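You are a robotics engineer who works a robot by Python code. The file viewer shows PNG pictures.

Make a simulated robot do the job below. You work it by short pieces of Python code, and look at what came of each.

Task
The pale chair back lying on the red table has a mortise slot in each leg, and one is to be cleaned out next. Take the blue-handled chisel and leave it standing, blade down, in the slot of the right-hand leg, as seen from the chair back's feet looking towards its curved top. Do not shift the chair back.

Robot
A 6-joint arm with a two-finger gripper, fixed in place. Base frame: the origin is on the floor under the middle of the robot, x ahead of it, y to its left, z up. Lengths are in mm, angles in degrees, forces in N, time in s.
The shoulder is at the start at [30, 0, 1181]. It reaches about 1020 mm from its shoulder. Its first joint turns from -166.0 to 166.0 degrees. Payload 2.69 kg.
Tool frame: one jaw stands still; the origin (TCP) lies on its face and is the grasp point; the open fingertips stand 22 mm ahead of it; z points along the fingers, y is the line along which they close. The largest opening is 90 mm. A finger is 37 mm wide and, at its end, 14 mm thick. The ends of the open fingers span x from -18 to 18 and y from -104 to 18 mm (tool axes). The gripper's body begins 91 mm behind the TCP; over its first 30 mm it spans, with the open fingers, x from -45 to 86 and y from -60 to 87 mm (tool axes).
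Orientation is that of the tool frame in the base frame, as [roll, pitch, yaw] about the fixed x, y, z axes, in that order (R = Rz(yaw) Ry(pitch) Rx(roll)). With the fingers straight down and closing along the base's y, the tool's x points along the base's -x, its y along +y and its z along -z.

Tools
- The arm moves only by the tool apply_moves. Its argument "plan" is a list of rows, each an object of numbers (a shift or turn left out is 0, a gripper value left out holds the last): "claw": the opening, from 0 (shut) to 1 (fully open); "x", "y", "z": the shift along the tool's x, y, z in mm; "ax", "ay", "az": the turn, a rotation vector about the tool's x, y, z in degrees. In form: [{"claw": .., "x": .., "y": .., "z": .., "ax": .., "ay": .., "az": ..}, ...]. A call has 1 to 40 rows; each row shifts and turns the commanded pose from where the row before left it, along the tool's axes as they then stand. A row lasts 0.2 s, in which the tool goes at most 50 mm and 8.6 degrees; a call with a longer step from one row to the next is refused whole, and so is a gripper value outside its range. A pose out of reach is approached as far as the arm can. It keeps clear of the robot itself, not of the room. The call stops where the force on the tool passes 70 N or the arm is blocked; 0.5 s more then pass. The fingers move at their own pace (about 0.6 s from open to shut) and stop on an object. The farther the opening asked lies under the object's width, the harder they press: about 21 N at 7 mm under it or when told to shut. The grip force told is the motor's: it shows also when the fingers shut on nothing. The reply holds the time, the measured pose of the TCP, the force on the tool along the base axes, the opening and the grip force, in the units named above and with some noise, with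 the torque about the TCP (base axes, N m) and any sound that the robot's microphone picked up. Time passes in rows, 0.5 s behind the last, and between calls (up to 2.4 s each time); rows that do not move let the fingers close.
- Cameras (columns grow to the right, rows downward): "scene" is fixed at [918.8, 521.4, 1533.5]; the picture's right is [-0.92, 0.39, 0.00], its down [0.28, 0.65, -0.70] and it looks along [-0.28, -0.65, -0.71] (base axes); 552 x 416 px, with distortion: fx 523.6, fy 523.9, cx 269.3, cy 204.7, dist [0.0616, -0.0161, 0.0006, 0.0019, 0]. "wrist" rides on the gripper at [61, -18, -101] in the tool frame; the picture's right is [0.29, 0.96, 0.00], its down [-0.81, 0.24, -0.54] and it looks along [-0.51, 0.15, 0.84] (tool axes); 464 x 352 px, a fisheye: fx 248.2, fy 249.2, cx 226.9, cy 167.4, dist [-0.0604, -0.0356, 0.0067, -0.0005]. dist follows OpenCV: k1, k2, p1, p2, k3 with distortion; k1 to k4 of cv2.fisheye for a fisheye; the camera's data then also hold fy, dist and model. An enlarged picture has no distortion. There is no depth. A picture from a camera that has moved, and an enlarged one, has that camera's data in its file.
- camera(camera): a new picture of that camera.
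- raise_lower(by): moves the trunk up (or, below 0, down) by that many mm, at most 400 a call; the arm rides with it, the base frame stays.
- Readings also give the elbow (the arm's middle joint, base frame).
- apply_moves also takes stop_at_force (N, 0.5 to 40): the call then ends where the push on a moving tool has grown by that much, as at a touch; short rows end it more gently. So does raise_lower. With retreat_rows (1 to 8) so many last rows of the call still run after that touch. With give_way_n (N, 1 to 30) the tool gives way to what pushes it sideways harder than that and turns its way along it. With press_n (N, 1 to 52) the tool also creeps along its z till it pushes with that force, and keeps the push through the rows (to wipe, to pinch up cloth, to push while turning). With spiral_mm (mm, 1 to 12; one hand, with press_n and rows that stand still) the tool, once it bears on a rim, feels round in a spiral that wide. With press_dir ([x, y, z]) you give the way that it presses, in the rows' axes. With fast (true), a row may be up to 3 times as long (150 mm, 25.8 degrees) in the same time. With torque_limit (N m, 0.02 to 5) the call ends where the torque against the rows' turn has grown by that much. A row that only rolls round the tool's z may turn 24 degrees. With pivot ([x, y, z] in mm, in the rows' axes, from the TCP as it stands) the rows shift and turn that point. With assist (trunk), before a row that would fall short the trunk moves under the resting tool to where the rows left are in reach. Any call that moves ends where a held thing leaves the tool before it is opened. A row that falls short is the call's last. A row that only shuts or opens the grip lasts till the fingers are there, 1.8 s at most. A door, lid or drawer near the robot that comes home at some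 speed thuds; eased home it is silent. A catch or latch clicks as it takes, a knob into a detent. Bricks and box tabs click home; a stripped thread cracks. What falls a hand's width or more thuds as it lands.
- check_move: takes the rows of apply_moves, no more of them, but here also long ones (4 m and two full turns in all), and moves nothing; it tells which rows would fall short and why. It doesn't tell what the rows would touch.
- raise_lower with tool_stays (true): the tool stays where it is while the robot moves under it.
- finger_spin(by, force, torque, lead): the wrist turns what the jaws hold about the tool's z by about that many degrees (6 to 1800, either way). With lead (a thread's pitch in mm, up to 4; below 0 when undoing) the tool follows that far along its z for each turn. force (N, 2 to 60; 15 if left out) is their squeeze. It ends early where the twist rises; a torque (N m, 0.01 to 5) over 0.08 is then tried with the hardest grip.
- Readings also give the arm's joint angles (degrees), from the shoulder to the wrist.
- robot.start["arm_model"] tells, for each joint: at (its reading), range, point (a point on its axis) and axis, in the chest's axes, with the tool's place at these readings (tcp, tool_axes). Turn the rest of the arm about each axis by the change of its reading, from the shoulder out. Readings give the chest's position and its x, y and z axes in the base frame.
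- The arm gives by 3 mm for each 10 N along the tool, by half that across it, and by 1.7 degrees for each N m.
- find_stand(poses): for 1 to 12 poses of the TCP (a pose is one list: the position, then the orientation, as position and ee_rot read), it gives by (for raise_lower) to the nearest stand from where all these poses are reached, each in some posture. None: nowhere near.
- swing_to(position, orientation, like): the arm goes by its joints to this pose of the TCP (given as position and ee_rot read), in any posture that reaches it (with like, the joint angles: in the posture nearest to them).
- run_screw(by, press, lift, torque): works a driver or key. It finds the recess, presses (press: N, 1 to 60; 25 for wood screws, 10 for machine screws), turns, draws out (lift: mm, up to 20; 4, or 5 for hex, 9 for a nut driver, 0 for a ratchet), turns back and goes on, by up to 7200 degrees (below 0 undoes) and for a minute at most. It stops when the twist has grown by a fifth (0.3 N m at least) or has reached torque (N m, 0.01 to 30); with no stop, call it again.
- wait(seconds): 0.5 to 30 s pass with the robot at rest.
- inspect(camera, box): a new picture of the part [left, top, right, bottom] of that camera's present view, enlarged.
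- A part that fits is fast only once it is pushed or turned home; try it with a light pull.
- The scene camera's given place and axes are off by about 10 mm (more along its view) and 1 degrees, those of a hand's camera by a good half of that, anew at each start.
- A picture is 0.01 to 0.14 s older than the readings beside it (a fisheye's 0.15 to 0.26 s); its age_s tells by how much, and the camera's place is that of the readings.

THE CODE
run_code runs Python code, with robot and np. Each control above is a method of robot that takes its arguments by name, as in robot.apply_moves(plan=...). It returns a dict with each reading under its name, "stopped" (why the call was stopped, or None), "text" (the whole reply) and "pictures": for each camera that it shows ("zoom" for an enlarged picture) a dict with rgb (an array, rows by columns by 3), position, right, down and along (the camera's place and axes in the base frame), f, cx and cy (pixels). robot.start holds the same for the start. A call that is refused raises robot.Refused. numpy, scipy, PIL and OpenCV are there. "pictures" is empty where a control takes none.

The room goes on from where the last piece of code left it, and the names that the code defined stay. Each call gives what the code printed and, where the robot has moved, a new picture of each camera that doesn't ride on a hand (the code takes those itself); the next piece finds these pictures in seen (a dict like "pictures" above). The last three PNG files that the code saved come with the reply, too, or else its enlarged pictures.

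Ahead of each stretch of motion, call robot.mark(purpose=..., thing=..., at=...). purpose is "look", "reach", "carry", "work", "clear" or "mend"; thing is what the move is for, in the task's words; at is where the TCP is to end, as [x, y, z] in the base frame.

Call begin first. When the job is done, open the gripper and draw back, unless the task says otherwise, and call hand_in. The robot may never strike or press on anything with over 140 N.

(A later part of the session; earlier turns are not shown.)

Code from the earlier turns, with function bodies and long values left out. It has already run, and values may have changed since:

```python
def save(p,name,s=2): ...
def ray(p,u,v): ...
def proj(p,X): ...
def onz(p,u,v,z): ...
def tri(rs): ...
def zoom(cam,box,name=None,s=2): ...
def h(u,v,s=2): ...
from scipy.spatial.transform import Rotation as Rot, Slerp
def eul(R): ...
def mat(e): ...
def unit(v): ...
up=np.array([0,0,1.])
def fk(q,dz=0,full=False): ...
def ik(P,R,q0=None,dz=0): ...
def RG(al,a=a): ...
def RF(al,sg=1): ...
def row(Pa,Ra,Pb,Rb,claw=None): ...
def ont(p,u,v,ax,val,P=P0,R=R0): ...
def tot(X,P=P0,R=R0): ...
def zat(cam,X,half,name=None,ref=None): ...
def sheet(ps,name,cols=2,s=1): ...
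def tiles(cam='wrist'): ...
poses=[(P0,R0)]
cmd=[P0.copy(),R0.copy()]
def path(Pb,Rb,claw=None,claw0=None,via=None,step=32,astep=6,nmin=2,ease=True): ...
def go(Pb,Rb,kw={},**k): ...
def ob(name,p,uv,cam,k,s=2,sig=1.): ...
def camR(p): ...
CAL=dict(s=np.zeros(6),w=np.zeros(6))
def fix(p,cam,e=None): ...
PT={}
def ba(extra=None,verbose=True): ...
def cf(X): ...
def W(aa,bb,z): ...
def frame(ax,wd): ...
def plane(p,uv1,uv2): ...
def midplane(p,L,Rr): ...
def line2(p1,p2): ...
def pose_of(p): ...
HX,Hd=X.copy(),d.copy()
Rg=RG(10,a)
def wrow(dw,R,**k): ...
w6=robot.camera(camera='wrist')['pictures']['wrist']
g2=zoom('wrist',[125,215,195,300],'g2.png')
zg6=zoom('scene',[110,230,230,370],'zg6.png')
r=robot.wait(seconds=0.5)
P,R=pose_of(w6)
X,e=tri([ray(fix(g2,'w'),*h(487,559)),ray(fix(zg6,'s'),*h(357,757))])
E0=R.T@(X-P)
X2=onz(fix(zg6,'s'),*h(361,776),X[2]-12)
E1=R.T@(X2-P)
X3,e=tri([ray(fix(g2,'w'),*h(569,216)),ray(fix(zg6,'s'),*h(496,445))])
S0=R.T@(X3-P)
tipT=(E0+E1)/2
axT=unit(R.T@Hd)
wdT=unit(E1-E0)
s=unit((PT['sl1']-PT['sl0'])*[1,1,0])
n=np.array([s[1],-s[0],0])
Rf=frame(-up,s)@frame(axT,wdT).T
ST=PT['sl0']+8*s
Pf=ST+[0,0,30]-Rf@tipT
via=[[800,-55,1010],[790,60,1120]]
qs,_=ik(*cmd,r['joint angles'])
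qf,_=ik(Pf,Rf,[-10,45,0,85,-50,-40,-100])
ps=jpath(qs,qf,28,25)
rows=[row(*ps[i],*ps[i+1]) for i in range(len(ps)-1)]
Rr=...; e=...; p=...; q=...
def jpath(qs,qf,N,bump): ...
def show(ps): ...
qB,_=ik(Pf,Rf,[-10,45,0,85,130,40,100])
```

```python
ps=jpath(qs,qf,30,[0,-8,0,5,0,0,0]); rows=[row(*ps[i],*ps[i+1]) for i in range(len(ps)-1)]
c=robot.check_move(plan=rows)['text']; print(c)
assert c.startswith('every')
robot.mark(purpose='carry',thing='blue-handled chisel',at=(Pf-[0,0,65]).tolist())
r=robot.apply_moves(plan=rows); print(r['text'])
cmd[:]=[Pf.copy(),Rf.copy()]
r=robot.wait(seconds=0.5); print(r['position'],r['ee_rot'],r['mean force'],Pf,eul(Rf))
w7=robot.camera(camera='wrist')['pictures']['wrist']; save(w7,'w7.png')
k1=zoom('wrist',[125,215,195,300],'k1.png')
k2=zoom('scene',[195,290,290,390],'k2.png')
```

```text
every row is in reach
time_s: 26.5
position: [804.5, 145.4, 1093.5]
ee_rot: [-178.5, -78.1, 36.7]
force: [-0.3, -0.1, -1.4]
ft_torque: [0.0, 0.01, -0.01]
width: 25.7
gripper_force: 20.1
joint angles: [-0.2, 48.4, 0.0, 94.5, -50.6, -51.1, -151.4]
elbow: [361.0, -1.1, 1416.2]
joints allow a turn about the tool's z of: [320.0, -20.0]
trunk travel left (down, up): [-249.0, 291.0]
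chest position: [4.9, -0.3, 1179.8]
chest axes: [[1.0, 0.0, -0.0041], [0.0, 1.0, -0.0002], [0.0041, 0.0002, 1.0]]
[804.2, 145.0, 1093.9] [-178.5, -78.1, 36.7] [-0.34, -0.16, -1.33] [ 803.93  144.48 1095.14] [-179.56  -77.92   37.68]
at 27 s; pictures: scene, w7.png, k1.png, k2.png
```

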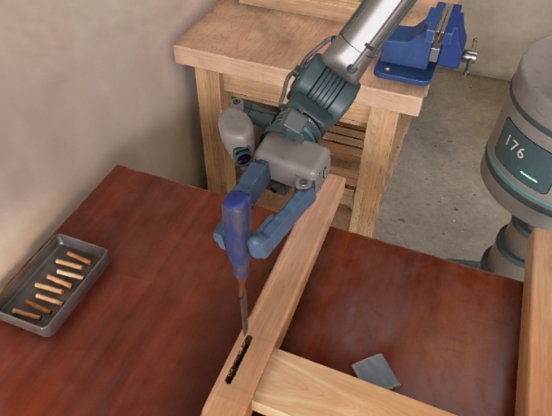

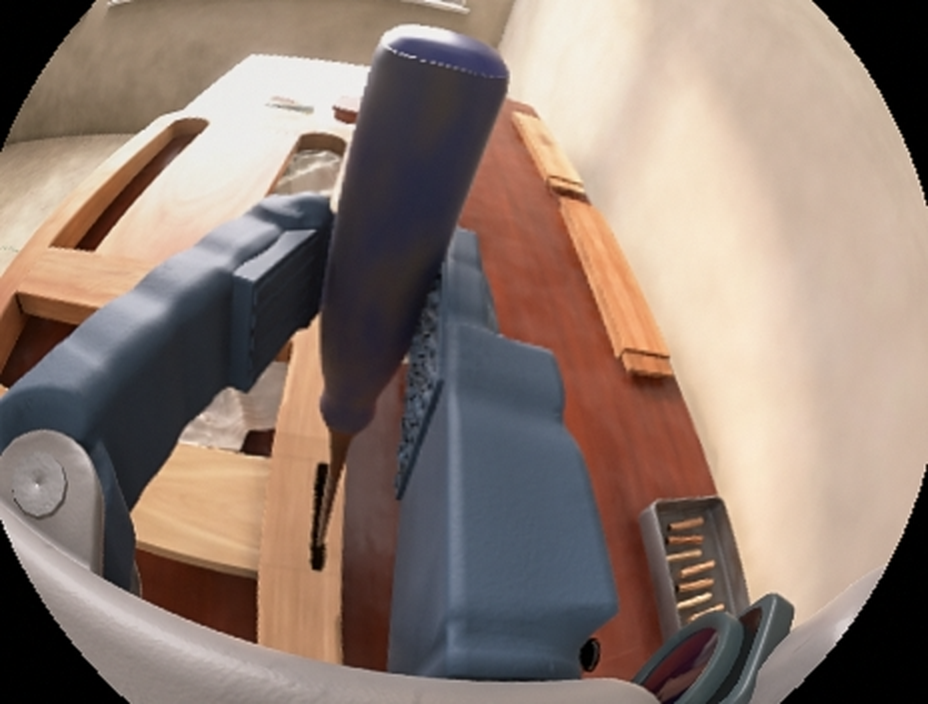

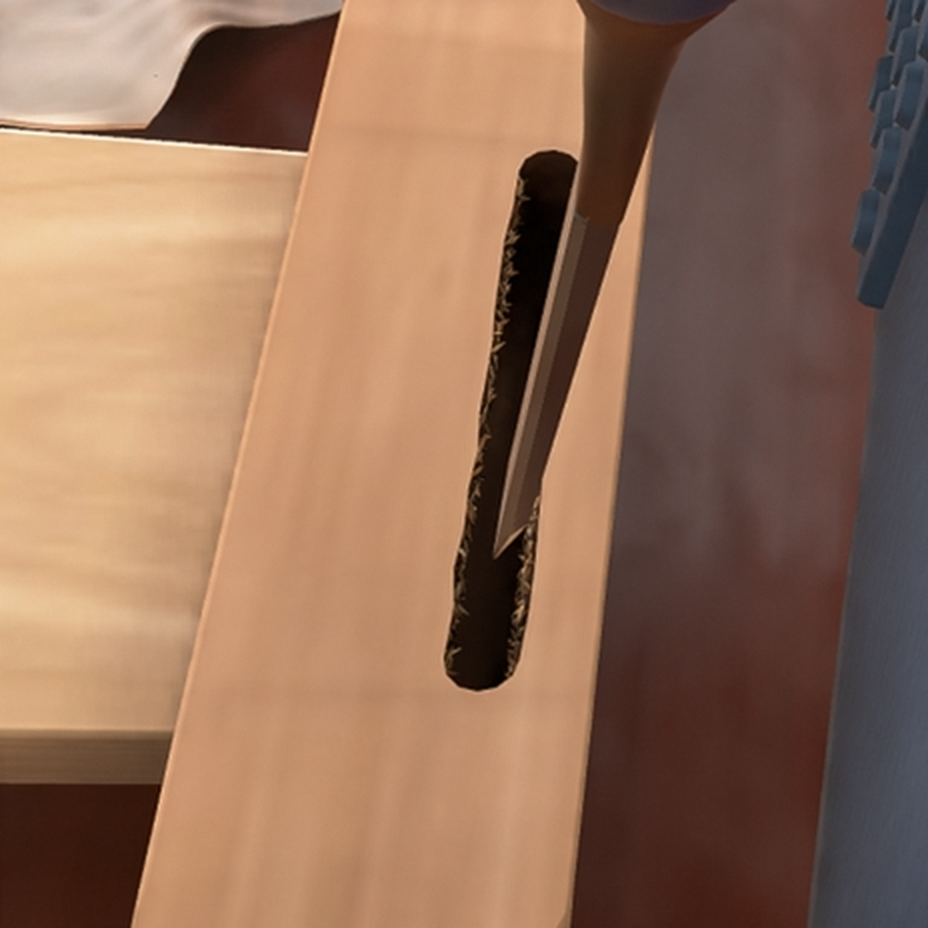

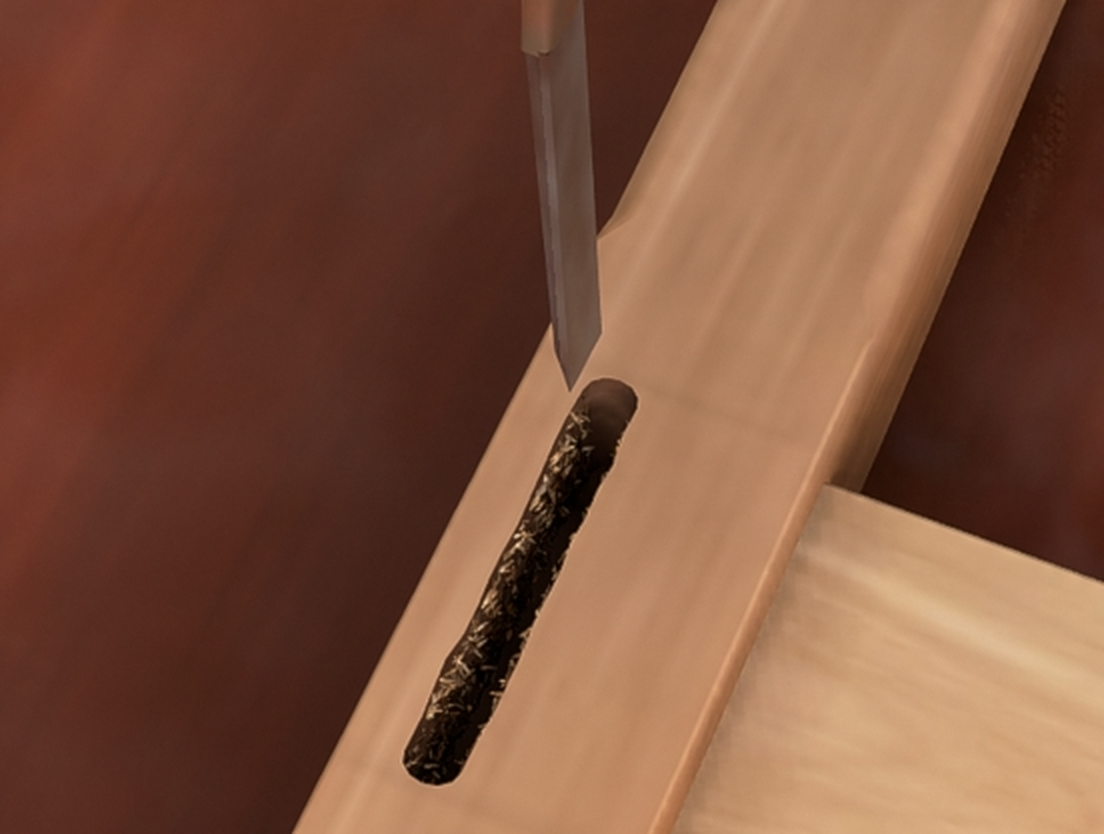

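```python
poses.append(pose_of(w7))
ob('sl0',k1,(481,659),'w',4,2,2);ob('sl1',k1,(551,177),'w',4,2,2)
ob('f0',k1,(494,558),'w',4);ob('f0',k2,(602,334),'s',0)
ob('ch',k1,(558,923),'w',4,2,4)
pe=ba(verbose=False); print(CAL,pe[-1],PT['sl0'],PT['sl1'],PT['f0'])
s=unit((PT['sl1']-PT['sl0'])*[1,1,0]); n=np.array([s[1],-s[0],0]); O=PT['sl0'].copy()
def sf(X): X=np.array(X)-O; return np.array([X@s,X@n,X[2]])
def SW(aa,bb,z): return O+aa*s+bb*n+z*up
k1f,k2f=fix(k1,'w'),fix(k2,'s')
F0,e=tri([ray(k1f,*h(494,558)),ray(k2f,*h(602,334))]); print('near corner',sf(F0),e)
print('far corner',sf(onz(k2f,*h(570,391),F0[2])))
P,R=poses[4]; print('from grip',sf(P+R@E0),sf(P+R@E1), sf(O+R@axT*100))
for uv in [(478,690),(444,660),(519,665),(454,570),(533,570),(466,500),(541,500),(480,410),(497,300),(518,175),(555,150)]: print('w',uv,sf(onz(k1f,*h(*uv),O[2]+.3)))
for uv in [(610,378),(582,392),(637,405),(548,460),(615,462),(520,525),(575,535),(445,662),(510,680),(402,762),(460,772),(432,785)]: print('s',uv,sf(onz(k2f,*h(*uv),O[2]+.3)))
k3=zoom('wrist',[140,228,180,290]); im=(255*(k3['rgb']/255.)**0.45).astype(np.uint8); save({'rgb':im},'k3.png')
k4=zoom('scene',[205,180,290,345],'k4.png')
```

```text
{'s': array([-3.38,  0.7 , -6.7 , -0.27,  0.12, -0.07]), 'w': array([ 7.1 ,  4.83, -0.56,  0.13,  0.07,  0.02])} [-0.03  0.11 -0.01  0.01  0.   -0.  ] [796.71 158.13 870.78] [846.35 207.96 872.56] [798.49 161.22 898.02]
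near corner [ 3.37 -0.87 27.1 ] [0.2, 0.2]
far corner [14.9  -0.41 27.1 ]
from grip [ 2.67 -0.56 28.35] [14.78 -0.55 28.77] [   0.23   -0.13 -100.  ]
w (478, 690) [-4.26  0.24  0.3 ]
w (444, 660) [-0.66 -4.76  0.3 ]
w (519, 665) [-1.04  5.15  0.3 ]
w (454, 570) [10.9  -5.32  0.3 ]
w (533, 570) [11.28  5.33  0.3 ]
w (466, 500) [20.39 -5.21  0.3 ]
w (541, 500) [20.86  5.15  0.3 ]
w (480, 410) [33.29 -5.26  0.3 ]
w (497, 300) [50.21 -5.34  0.3 ]
w (518, 175) [71.2  -5.18  0.3 ]
w (555, 150) [76.15 -0.02  0.3 ]
s (610, 378) [-3.91  1.33  0.3 ]
s (582, 392) [0.3  4.68 0.3 ]
s (637, 405) [-0.89 -4.92  0.3 ]
s (548, 460) [14.11  4.86  0.3 ]
s (615, 462) [10.3  -5.68  0.3 ]
s (520, 525) [26.73  4.34  0.3 ]
s (575, 535) [25.02 -4.82  0.3 ]
s (445, 662) [53.38  5.68  0.3 ]
s (510, 680) [52.32 -5.33  0.3 ]
s (402, 762) [71.37  4.88  0.3 ]
s (460, 772) [69.48 -4.36  0.3 ]
s (432, 785) [73.09 -1.15  0.3 ]
at 27 s; pictures: k3.png, k4.png
```

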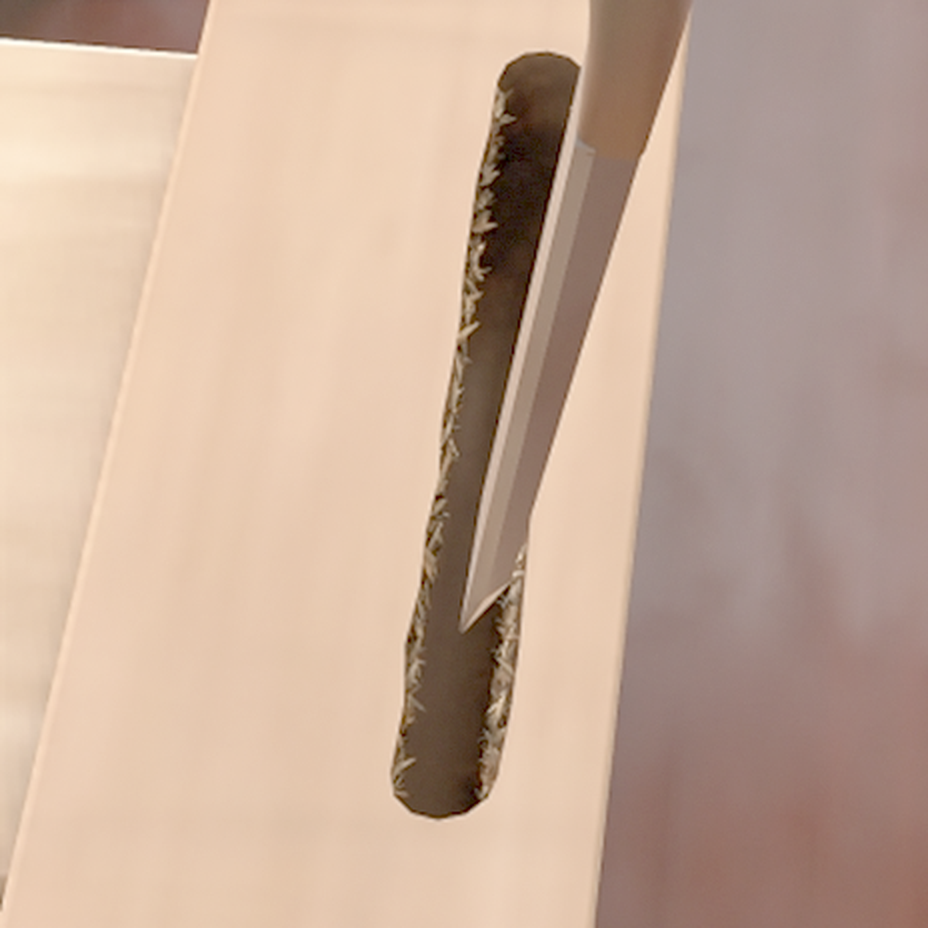

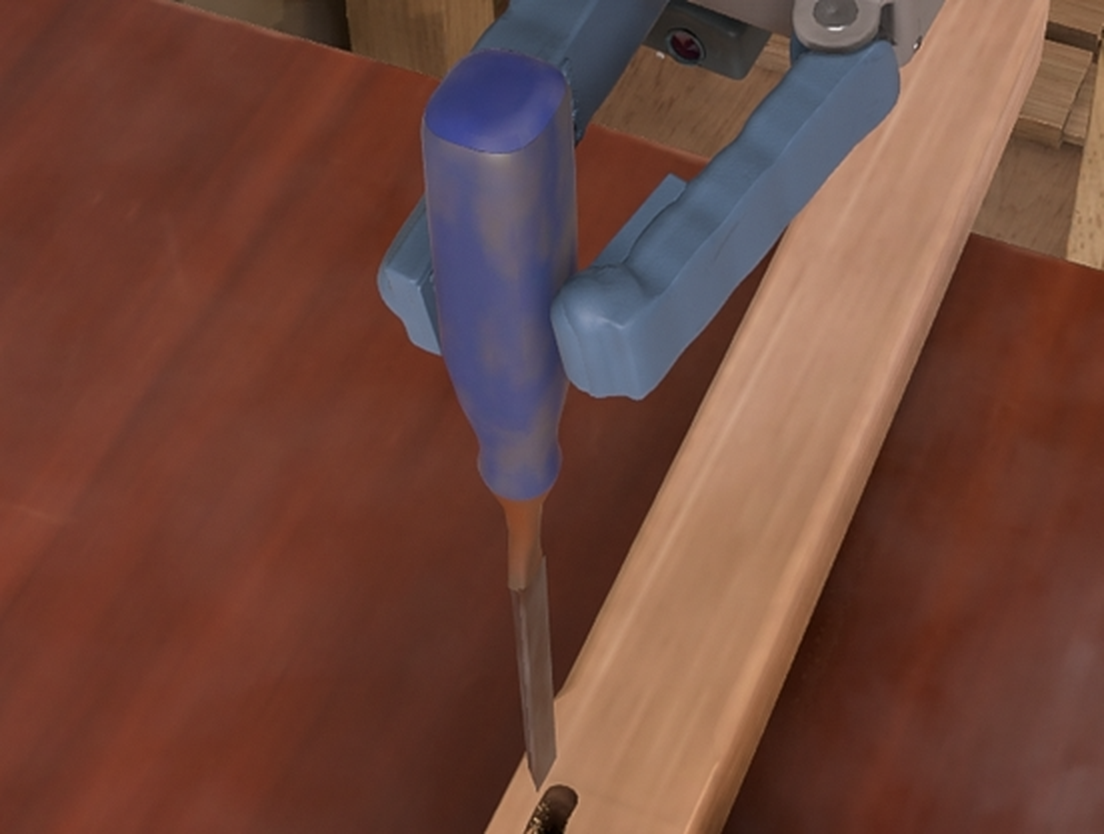

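```python
dl=-1.4*n-2.3*s
rows=[wrow(dl/4+[0,0,-4.5],Rf) for i in range(4)]+[wrow([0,0,-3],Rf) for i in range(8)]
r=robot.apply_moves(plan=rows+[{},{}],stop_at_force=3); print(r['text'])
def look(tag):
    w=robot.camera(camera='wrist')['pictures']['wrist']; P,R=pose_of(w)
    print('tip corners',sf(P+R@E0),sf(P+R@E1),'axis',sf(O+R@axT*100))
    return P,R,zoom('wrist',[125,215,195,300],tag+'w.png'),zoom('scene',[195,290,290,390],tag+'s.png')
P,R,m1,m2=look('m')
```

```text
time_s: 30.0
position: [802.8, 143.1, 1052.5]
ee_rot: [-178.8, -78.2, 36.8]
force: [0.1, 0.2, -2.2]
mean force: [0.08, -0.22, -1.45]
ft_torque: [0.01, -0.02, 0.04]
width: 25.7
gripper_force: 19.9
joint angles: [-0.1, 52.4, 0.0, 94.3, -48.3, -53.6, -155.1]
elbow: [377.1, 1.3, 1397.1]
joints allow a turn about the tool's z of: [320.0, -10.0]
trunk travel left (down, up): [-249.0, 291.0]
chest position: [4.8, -0.3, 1179.8]
chest axes: [[1.0, 0.0, -0.004], [0.0, 1.0, -0.0002], [0.004, 0.0002, 1.0]]
tip corners [  0.43  -2.54 -13.63] [ 12.55  -2.53 -13.22] axis [   0.24   -0.11 -100.  ]
at 30 s; pictures: scene, mw.png, ms.png
```

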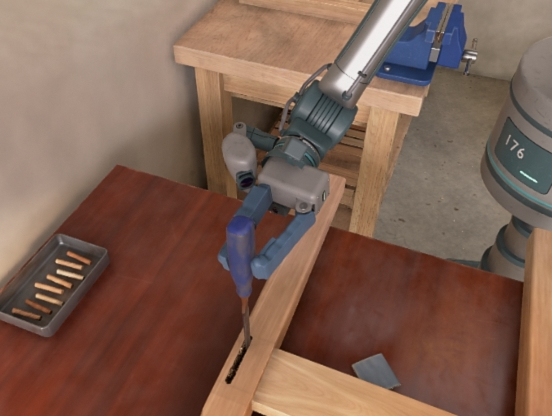

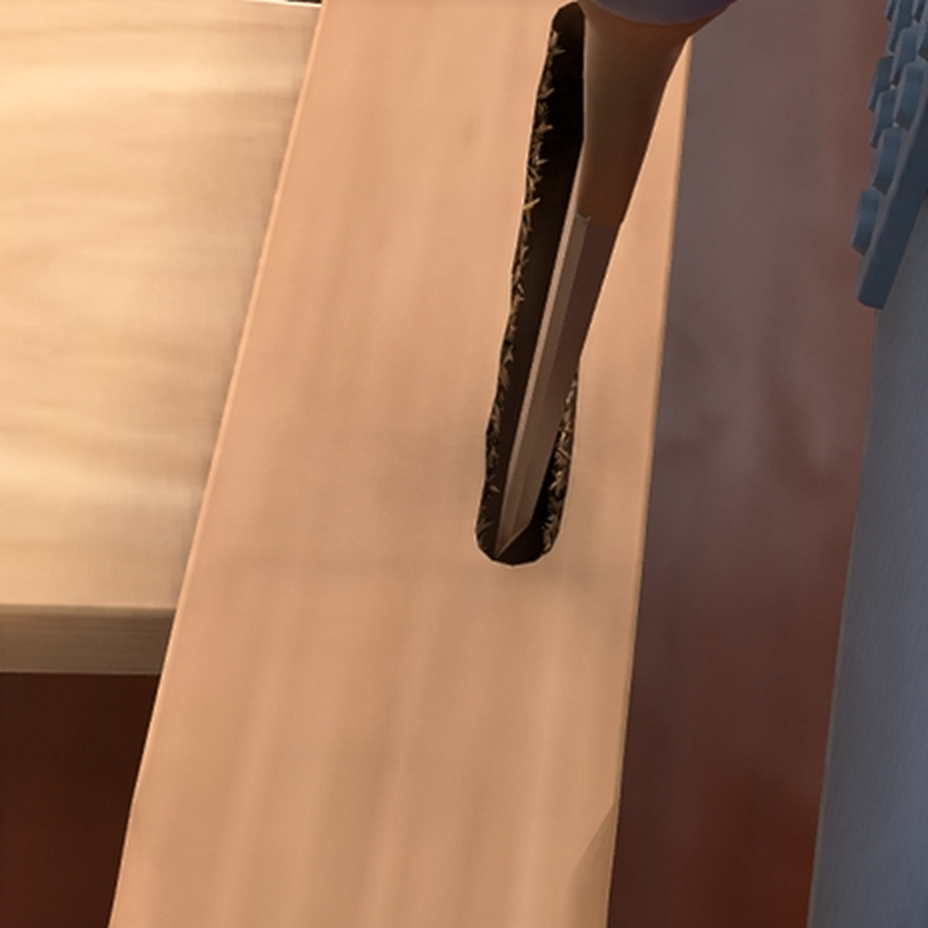

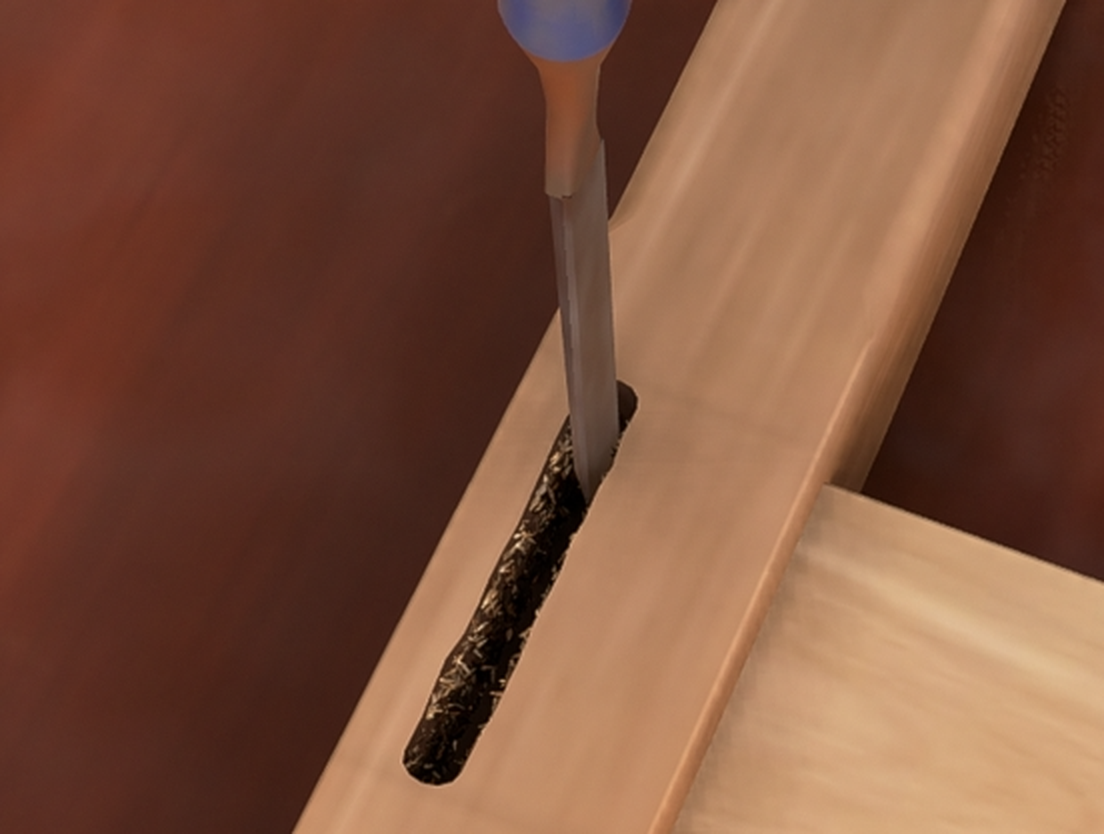

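```python
rows=[wrow([0,0,-1.2]+(0.06*n-0.08*s if i<10 else 0*n),Rf) for i in range(38)]
r=robot.apply_moves(plan=rows,stop_at_force=2.5); print(r['text'])
r=robot.wait(seconds=0.5); print(r['position'],r['mean force'],r['ft_torque'])
P,R,m1,m2=look('m')
```

```text
time_s: 33.4
position: [801.6, 142.6, 1037.9]
ee_rot: [-178.6, -78.2, 36.6]
force: [-0.3, -1.0, -0.9]
ft_torque: [-0.04, -0.02, -0.01]
width: 25.7
gripper_force: 20.3
joint angles: [0.0, 54.0, 0.0, 93.9, -47.8, -54.4, -156.1]
elbow: [381.3, -3.6, 1386.9]
joints allow a turn about the tool's z of: [320.0, -10.0]
trunk travel left (down, up): [-249.0, 291.0]
chest position: [4.7, -0.3, 1179.8]
chest axes: [[1.0, 0.0, -0.004], [0.0, 1.0, -0.0001], [0.004, 0.0001, 1.0]]
stopped in row 14: the force on the tool changed by as much as was asked; the commanded pose now lies on the row's line, as far along as the tool got
[801.6, 142.6, 1037.9] [0.33, 0.11, -1.01] [-0.02, 0.03, -0.01]
tip corners [  0.41  -2.26 -26.82] [ 12.52  -2.24 -26.4 ] axis [   0.26   -0.16 -100.  ]
at 34 s; pictures: scene, mw.png, ms.png
```

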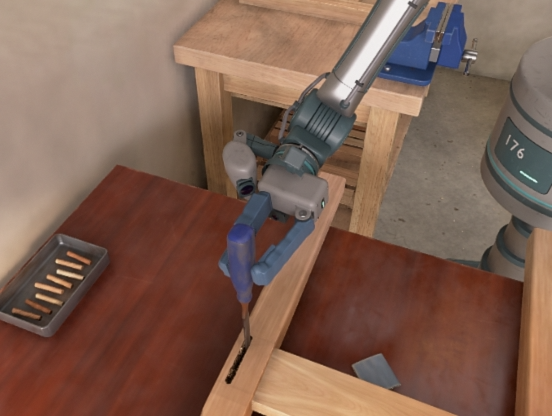

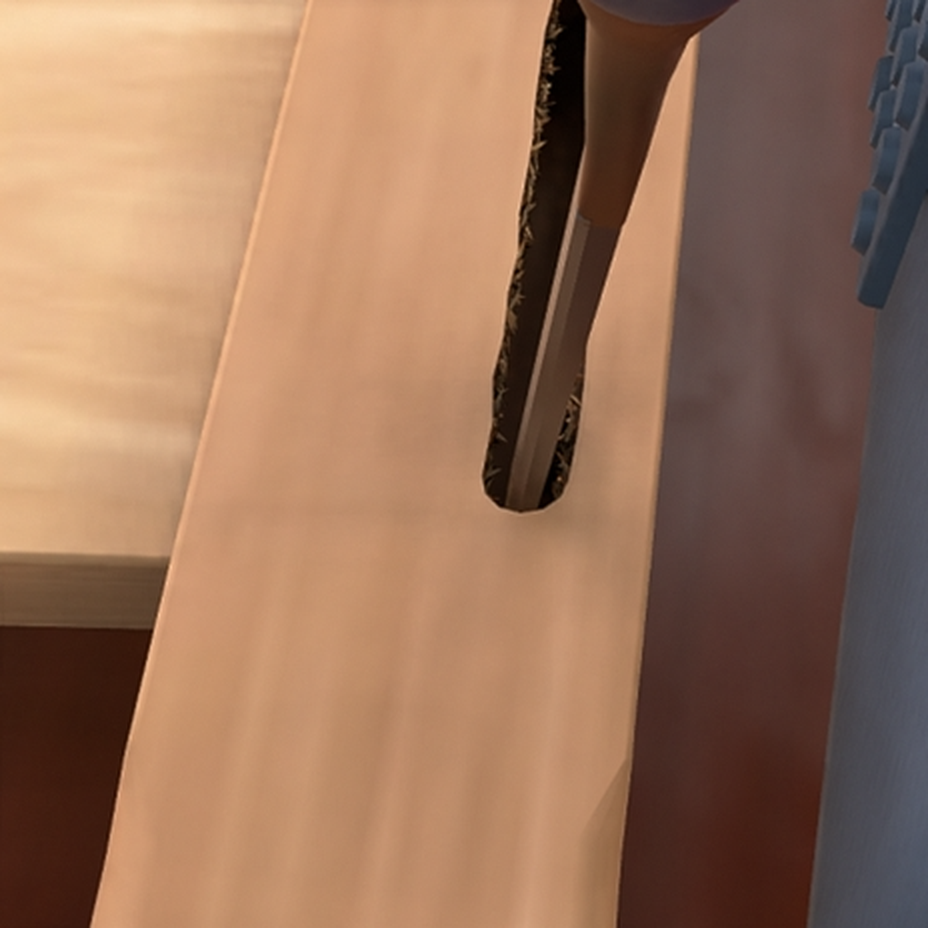

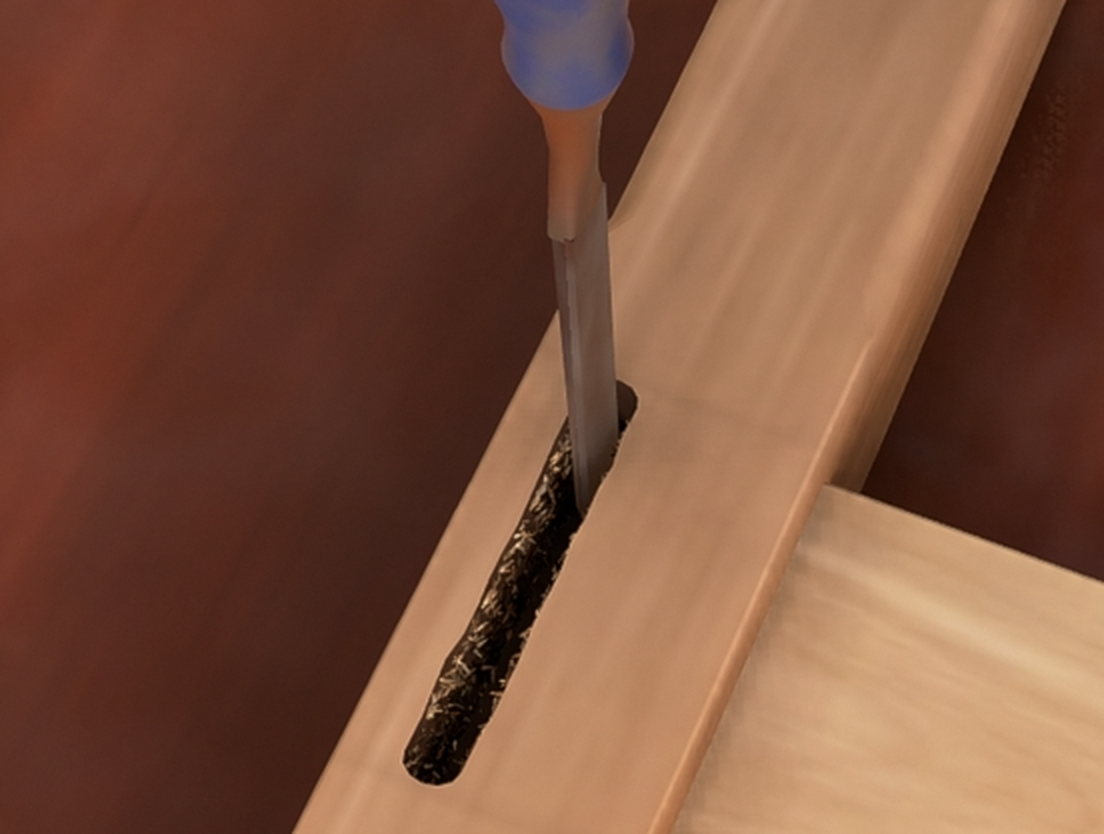

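```python
k3f=fix(k3,'w')
for D in (20,28,35,45): print(D,proj(k3f,SW(75,0,1.8-D))*2)
robot.mark(purpose='work',thing='blue-handled chisel in the slot',at=[801.6,142.6,1036.5])
r=robot.apply_moves(plan=[wrow([0,0,-0.5],Rf) for i in range(3)]+[{},{},{}],stop_at_force=7); print(r['text'])
P,R,m1,m2=look('m')
```

```text
20 [[532.03 136.9 ]]
28 [[526.16 168.64]]
35 [[521.18 195.59]]
45 [[514.29 232.83]]
time_s: 35.3
position: [801.9, 142.3, 1039.4]
ee_rot: [-177.9, -78.0, 36.0]
force: [-1.0, 0.3, 2.8]
mean force: [-0.14, 0.59, 2.79]
ft_torque: [0.2, 0.05, -0.01]
width: 25.7
gripper_force: 20.4
joint angles: [0.1, 54.1, 0.0, 93.8, -48.1, -54.3, -155.8]
elbow: [381.9, -1.5, 1386.9]
joints allow a turn about the tool's z of: [320.0, -10.0]
trunk travel left (down, up): [-249.0, 291.0]
chest position: [2.8, -0.4, 1179.3]
chest axes: [[1.0, 0.0, -0.0035], [0.0, 1.0, -0.0001], [0.0035, 0.0001, 1.0]]
tip corners [ -1.64  -2.41 -26.16] [ 10.48  -2.38 -25.77] axis [   0.03   -0.48 -100.  ]
at 35 s; pictures: scene, mw.png, ms.png
```

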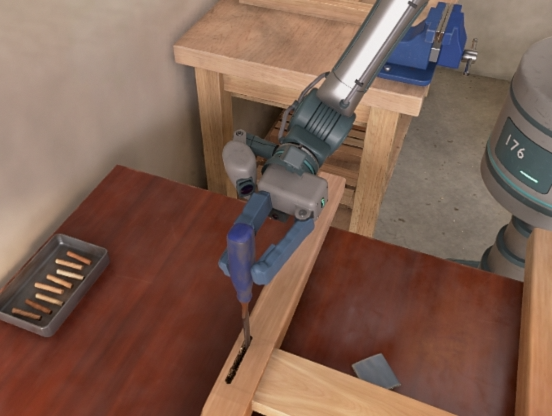

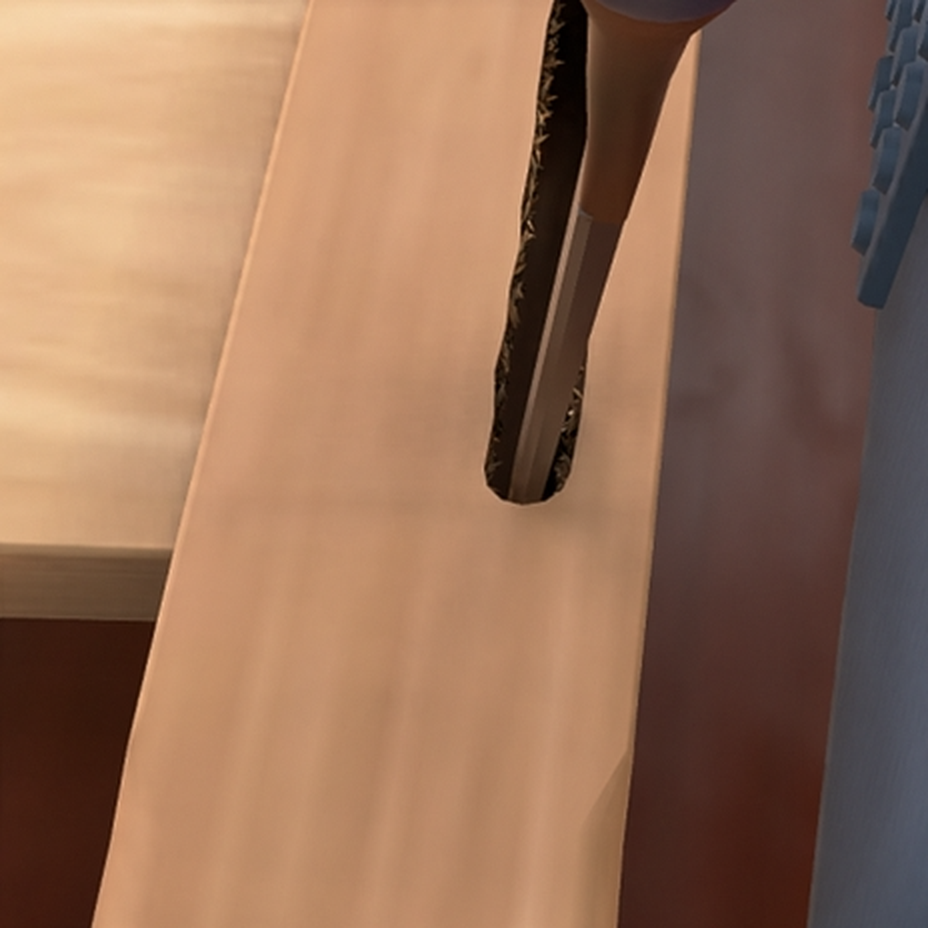

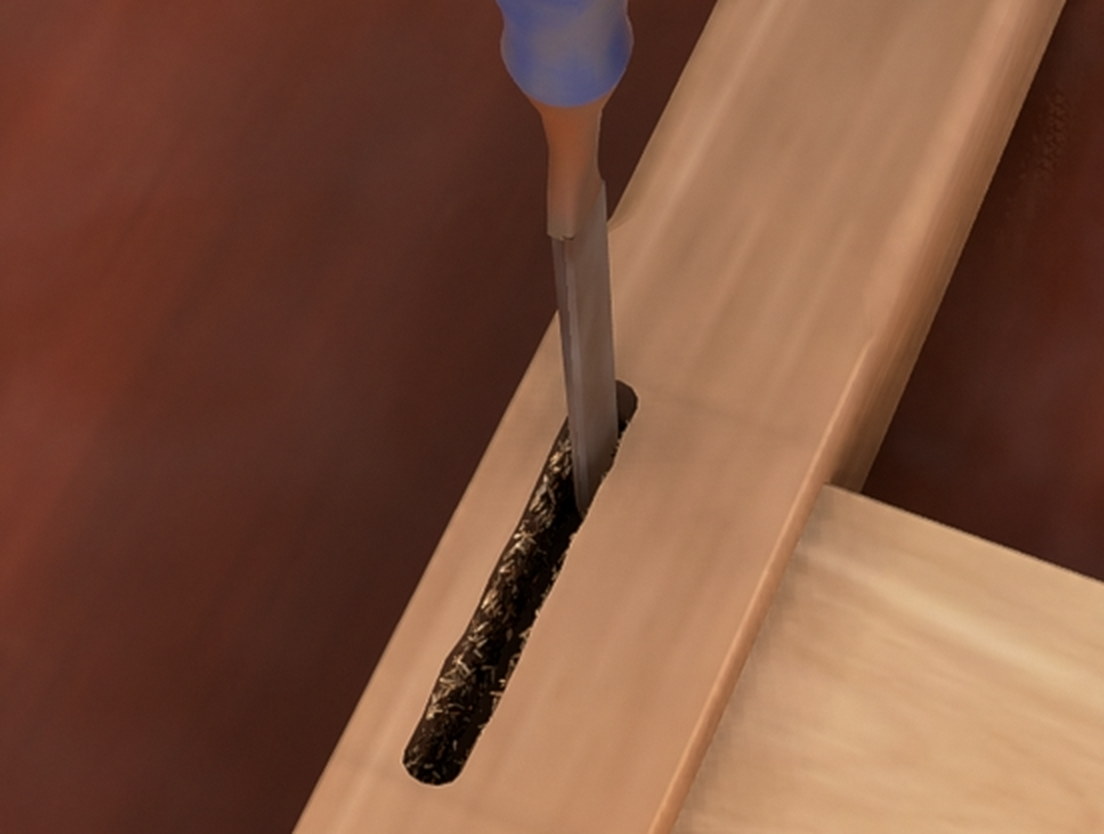

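```python
Rn=mat(r['ee_rot'])
rv=5.0*s+2.0*np.cross(up,-s)
rvT=Rn.T@rv; N=6
Pend=np.array(r['position'])+Rn@tipT-Rot.from_rotvec(rv,degrees=True).as_matrix()@Rn@tipT
robot.mark(purpose='carry',thing='blue-handled chisel',at=Pend.tolist())
rows=[dict(ax=float(rvT[0]/N),ay=float(rvT[1]/N),az=float(rvT[2]/N)) for i in range(N)]
for i in range(2): rows[i].update(wrow([0,0,0.55],Rn))
r=robot.apply_moves(plan=rows+[{},{},{}],pivot=tipT.tolist()); print(r['text'])
P,R,m1,m2=look('m')
```

```text
time_s: 37.2
position: [808.7, 126.8, 1035.2]
ee_rot: [-152.8, -77.8, 11.4]
force: [-0.8, 0.6, 2.1]
mean force: [-0.55, 0.67, 1.78]
ft_torque: [0.15, 0.15, 0.0]
width: 25.7
gripper_force: 20.1
joint angles: [1.9, 55.7, 0.0, 91.5, -51.0, -56.1, -149.1]
elbow: [388.8, -11.2, 1378.2]
joints allow a turn about the tool's z of: [320.0, -20.0]
trunk travel left (down, up): [-249.0, 291.0]
chest position: [3.0, -0.5, 1179.3]
chest axes: [[1.0, 0.0, -0.0037], [0.0, 1.0, 0.0], [0.0037, 0.0, 1.0]]
tip corners [ -2.16  -3.57 -27.26] [  9.94  -3.51 -26.5 ] axis [  3.13  -8.89 -99.55]
at 37 s; pictures: scene, mw.png, ms.png
```

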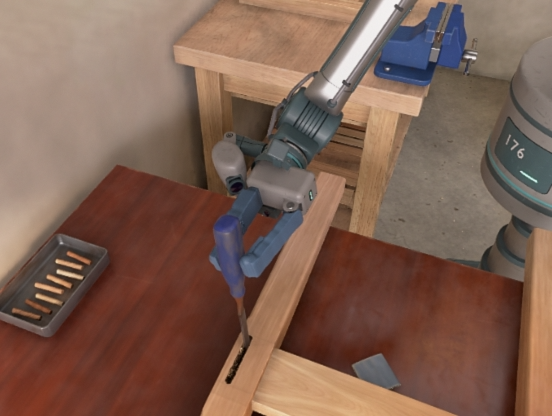

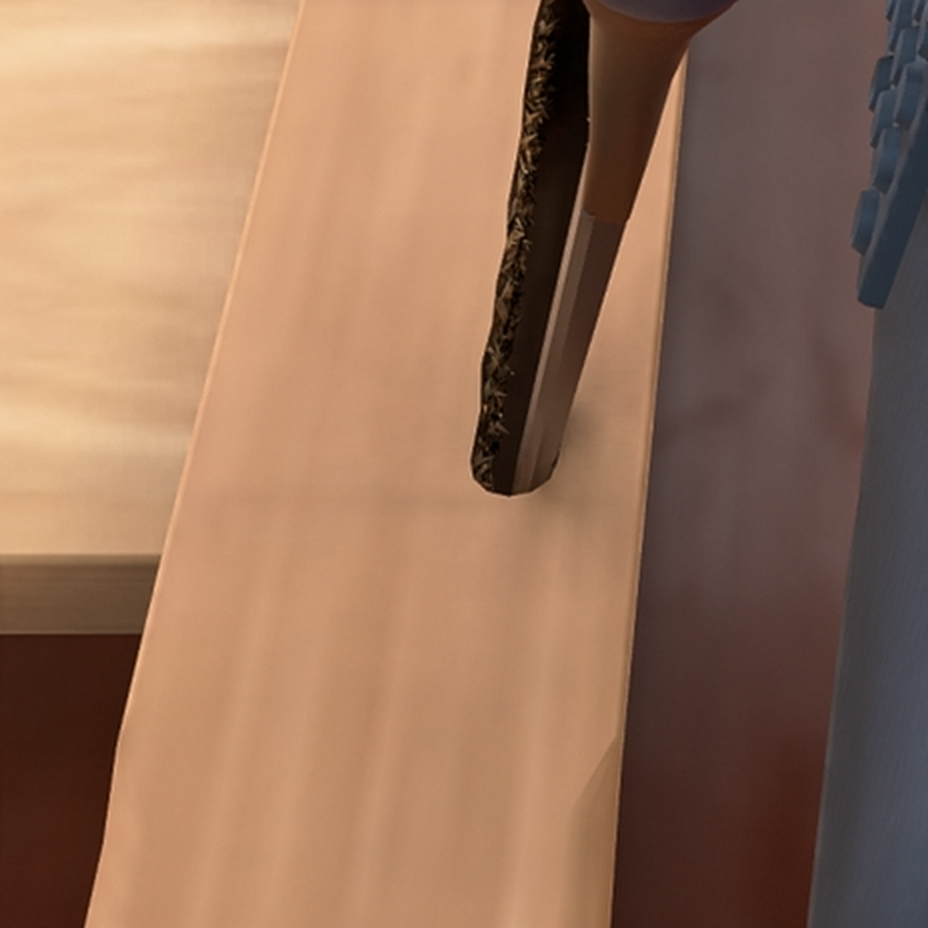

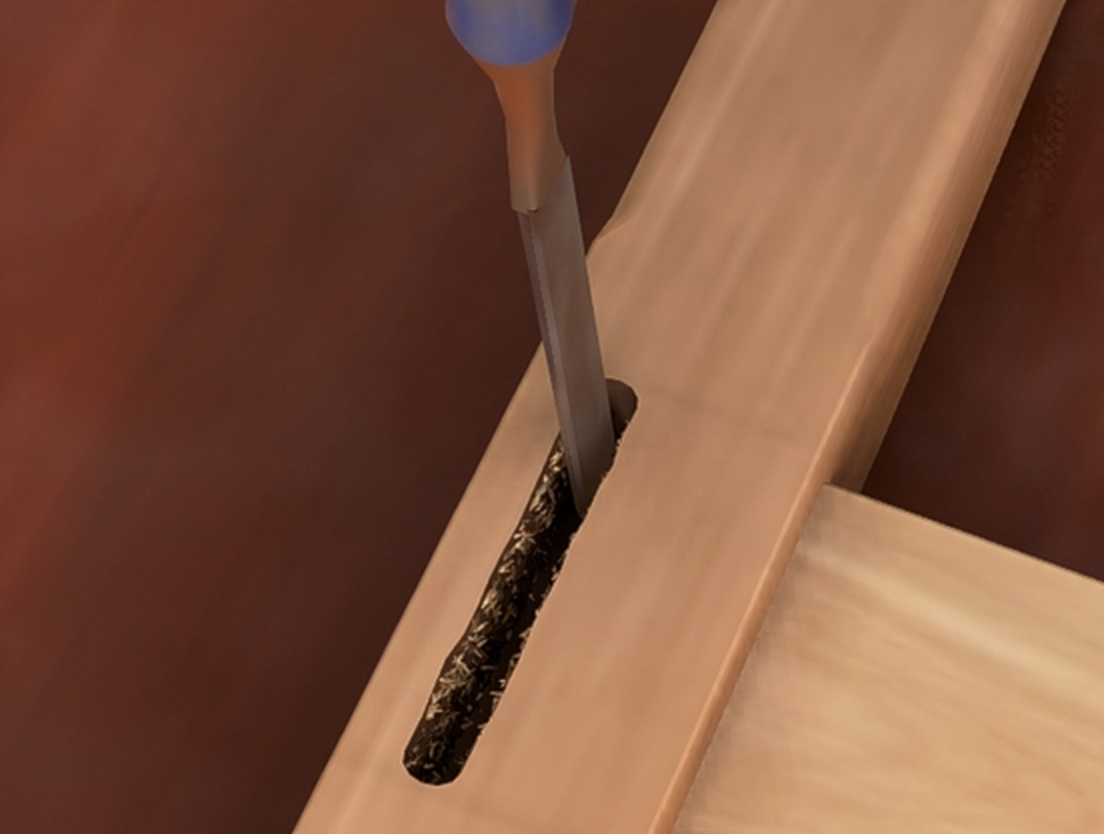

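```python
q1=zoom('wrist',[110,10,270,230]); q2=zoom('scene',[180,205,300,385])
Pn,Rn=np.array(r['position']),mat(r['ee_rot'])
Pclear=Pn+18*n-130*s+35*up
robot.mark(purpose='clear',thing='blue-handled chisel',at=Pclear.tolist())
r=robot.apply_moves(plan=[dict(claw=c) for c in (0.22,0.26,0.30,0.34,0.40,0.46)]+[{}]*4); print(r['text'])
q3=zoom('wrist',[110,10,270,230]); q4=zoom('scene',[180,205,300,385])
P,R,m1,m2=look('m')
sheet([q1,q3,q2,q4],'q.png')
```

```text
time_s: 40.0
position: [809.7, 126.8, 1034.2]
ee_rot: [-153.0, -78.0, 11.6]
force: [-0.1, 0.9, -0.8]
mean force: [-0.12, 0.02, 0.31]
ft_torque: [0.02, -0.02, 0.03]
width: 41.5
gripper_force: 0.1
joint angles: [2.0, 55.8, 0.0, 91.4, -51.0, -56.2, -149.2]
elbow: [389.1, -15.1, 1376.2]
joints allow a turn about the tool's z of: [320.0, -20.0]
trunk travel left (down, up): [-249.0, 291.0]
chest position: [3.3, -0.5, 1179.3]
chest axes: [[1.0, 0.0, -0.004], [0.0, 1.0, 0.0], [0.004, 0.0, 1.0]]
tip corners [ -0.63  -3.16 -28.73] [ 11.47  -3.09 -27.94] axis [  3.35  -8.98 -99.54]
at 40 s; pictures: scene, mw.png, ms.png, q.png
```

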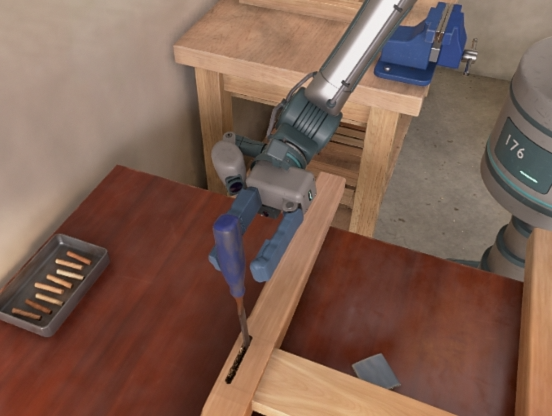

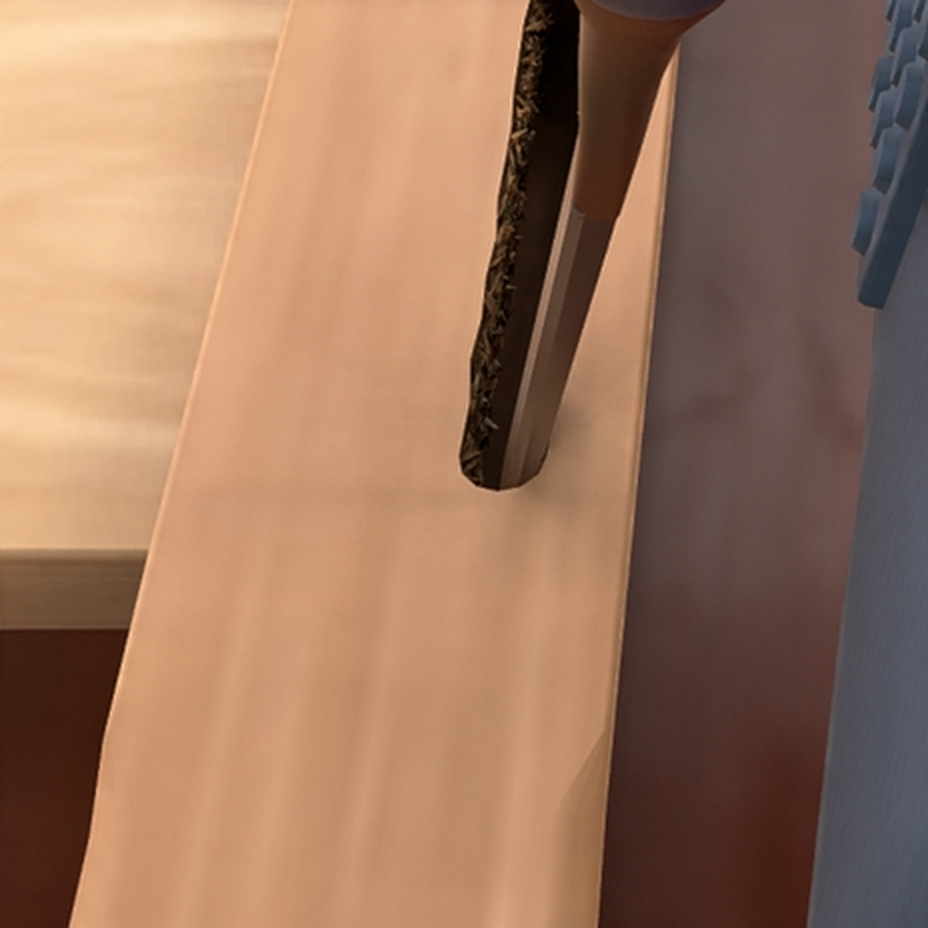

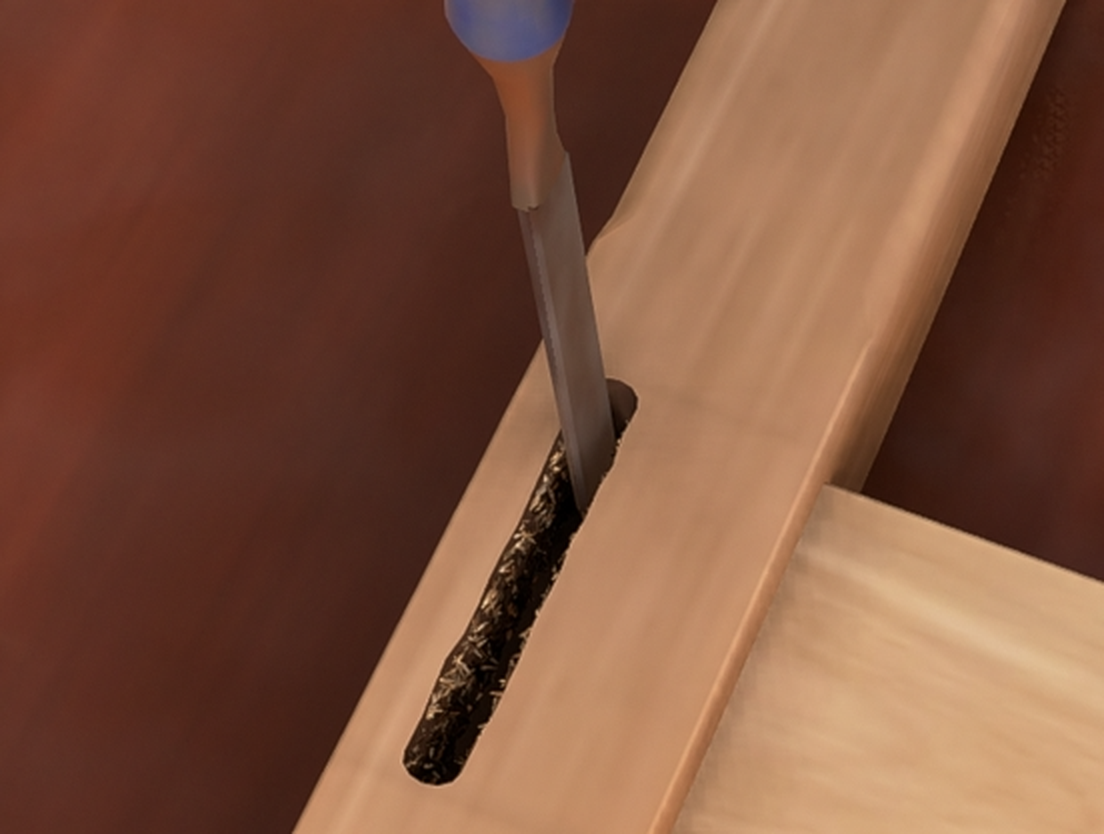

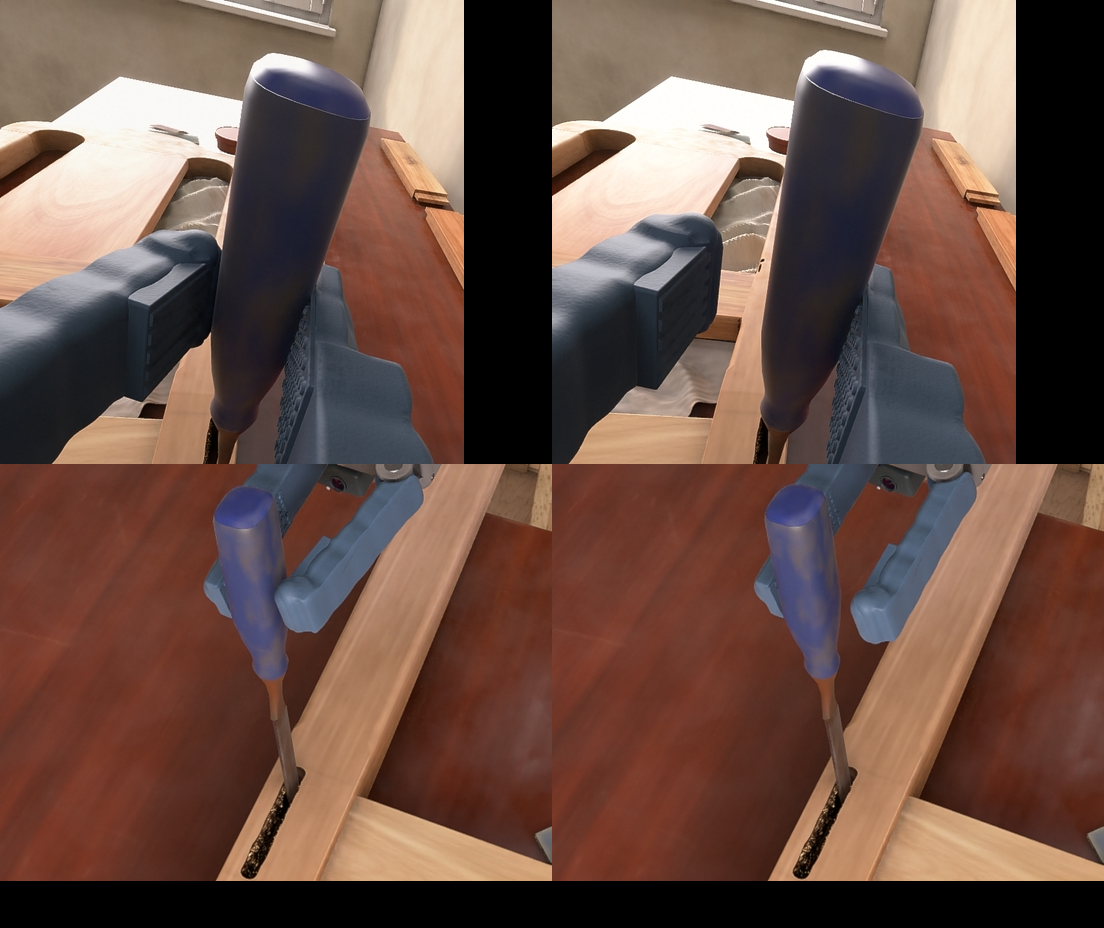

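```python
rows=[wrow(2.0*n,Rn) for i in range(14)]; rows[0]['claw']=0.7; rows[1]['claw']=1.0
r=robot.apply_moves(plan=rows+[{}]*3); print(r['text'])
q5=zoom('wrist',[60,10,270,230]); q6=zoom('scene',[180,205,300,385])
m1=zoom('wrist',[105,200,185,300],'mw.png'); m2=zoom('scene',[195,290,290,390],'ms.png')
sheet([q3,q5,q4,q6],'q.png')
```

```text
time_s: 43.5
position: [827.9, 106.2, 1035.3]
ee_rot: [-154.5, -78.2, 13.0]
force: [0.7, -0.4, 0.4]
mean force: [0.34, 0.24, 0.16]
ft_torque: [0.0, -0.02, 0.01]
width: 90.0
gripper_force: 0.0
joint angles: [3.8, 57.8, 0.0, 86.6, -54.3, -55.4, -146.2]
elbow: [393.9, -24.1, 1362.1]
joints allow a turn about the tool's z of: [310.0, -20.0]
trunk travel left (down, up): [-249.0, 291.0]
chest position: [3.9, 0.3, 1179.5]
chest axes: [[1.0, 0.0, -0.0041], [0.0, 1.0, 0.0001], [0.0041, -0.0001, 1.0]]
at 44 s; pictures: scene, mw.png, ms.png, q.png
```

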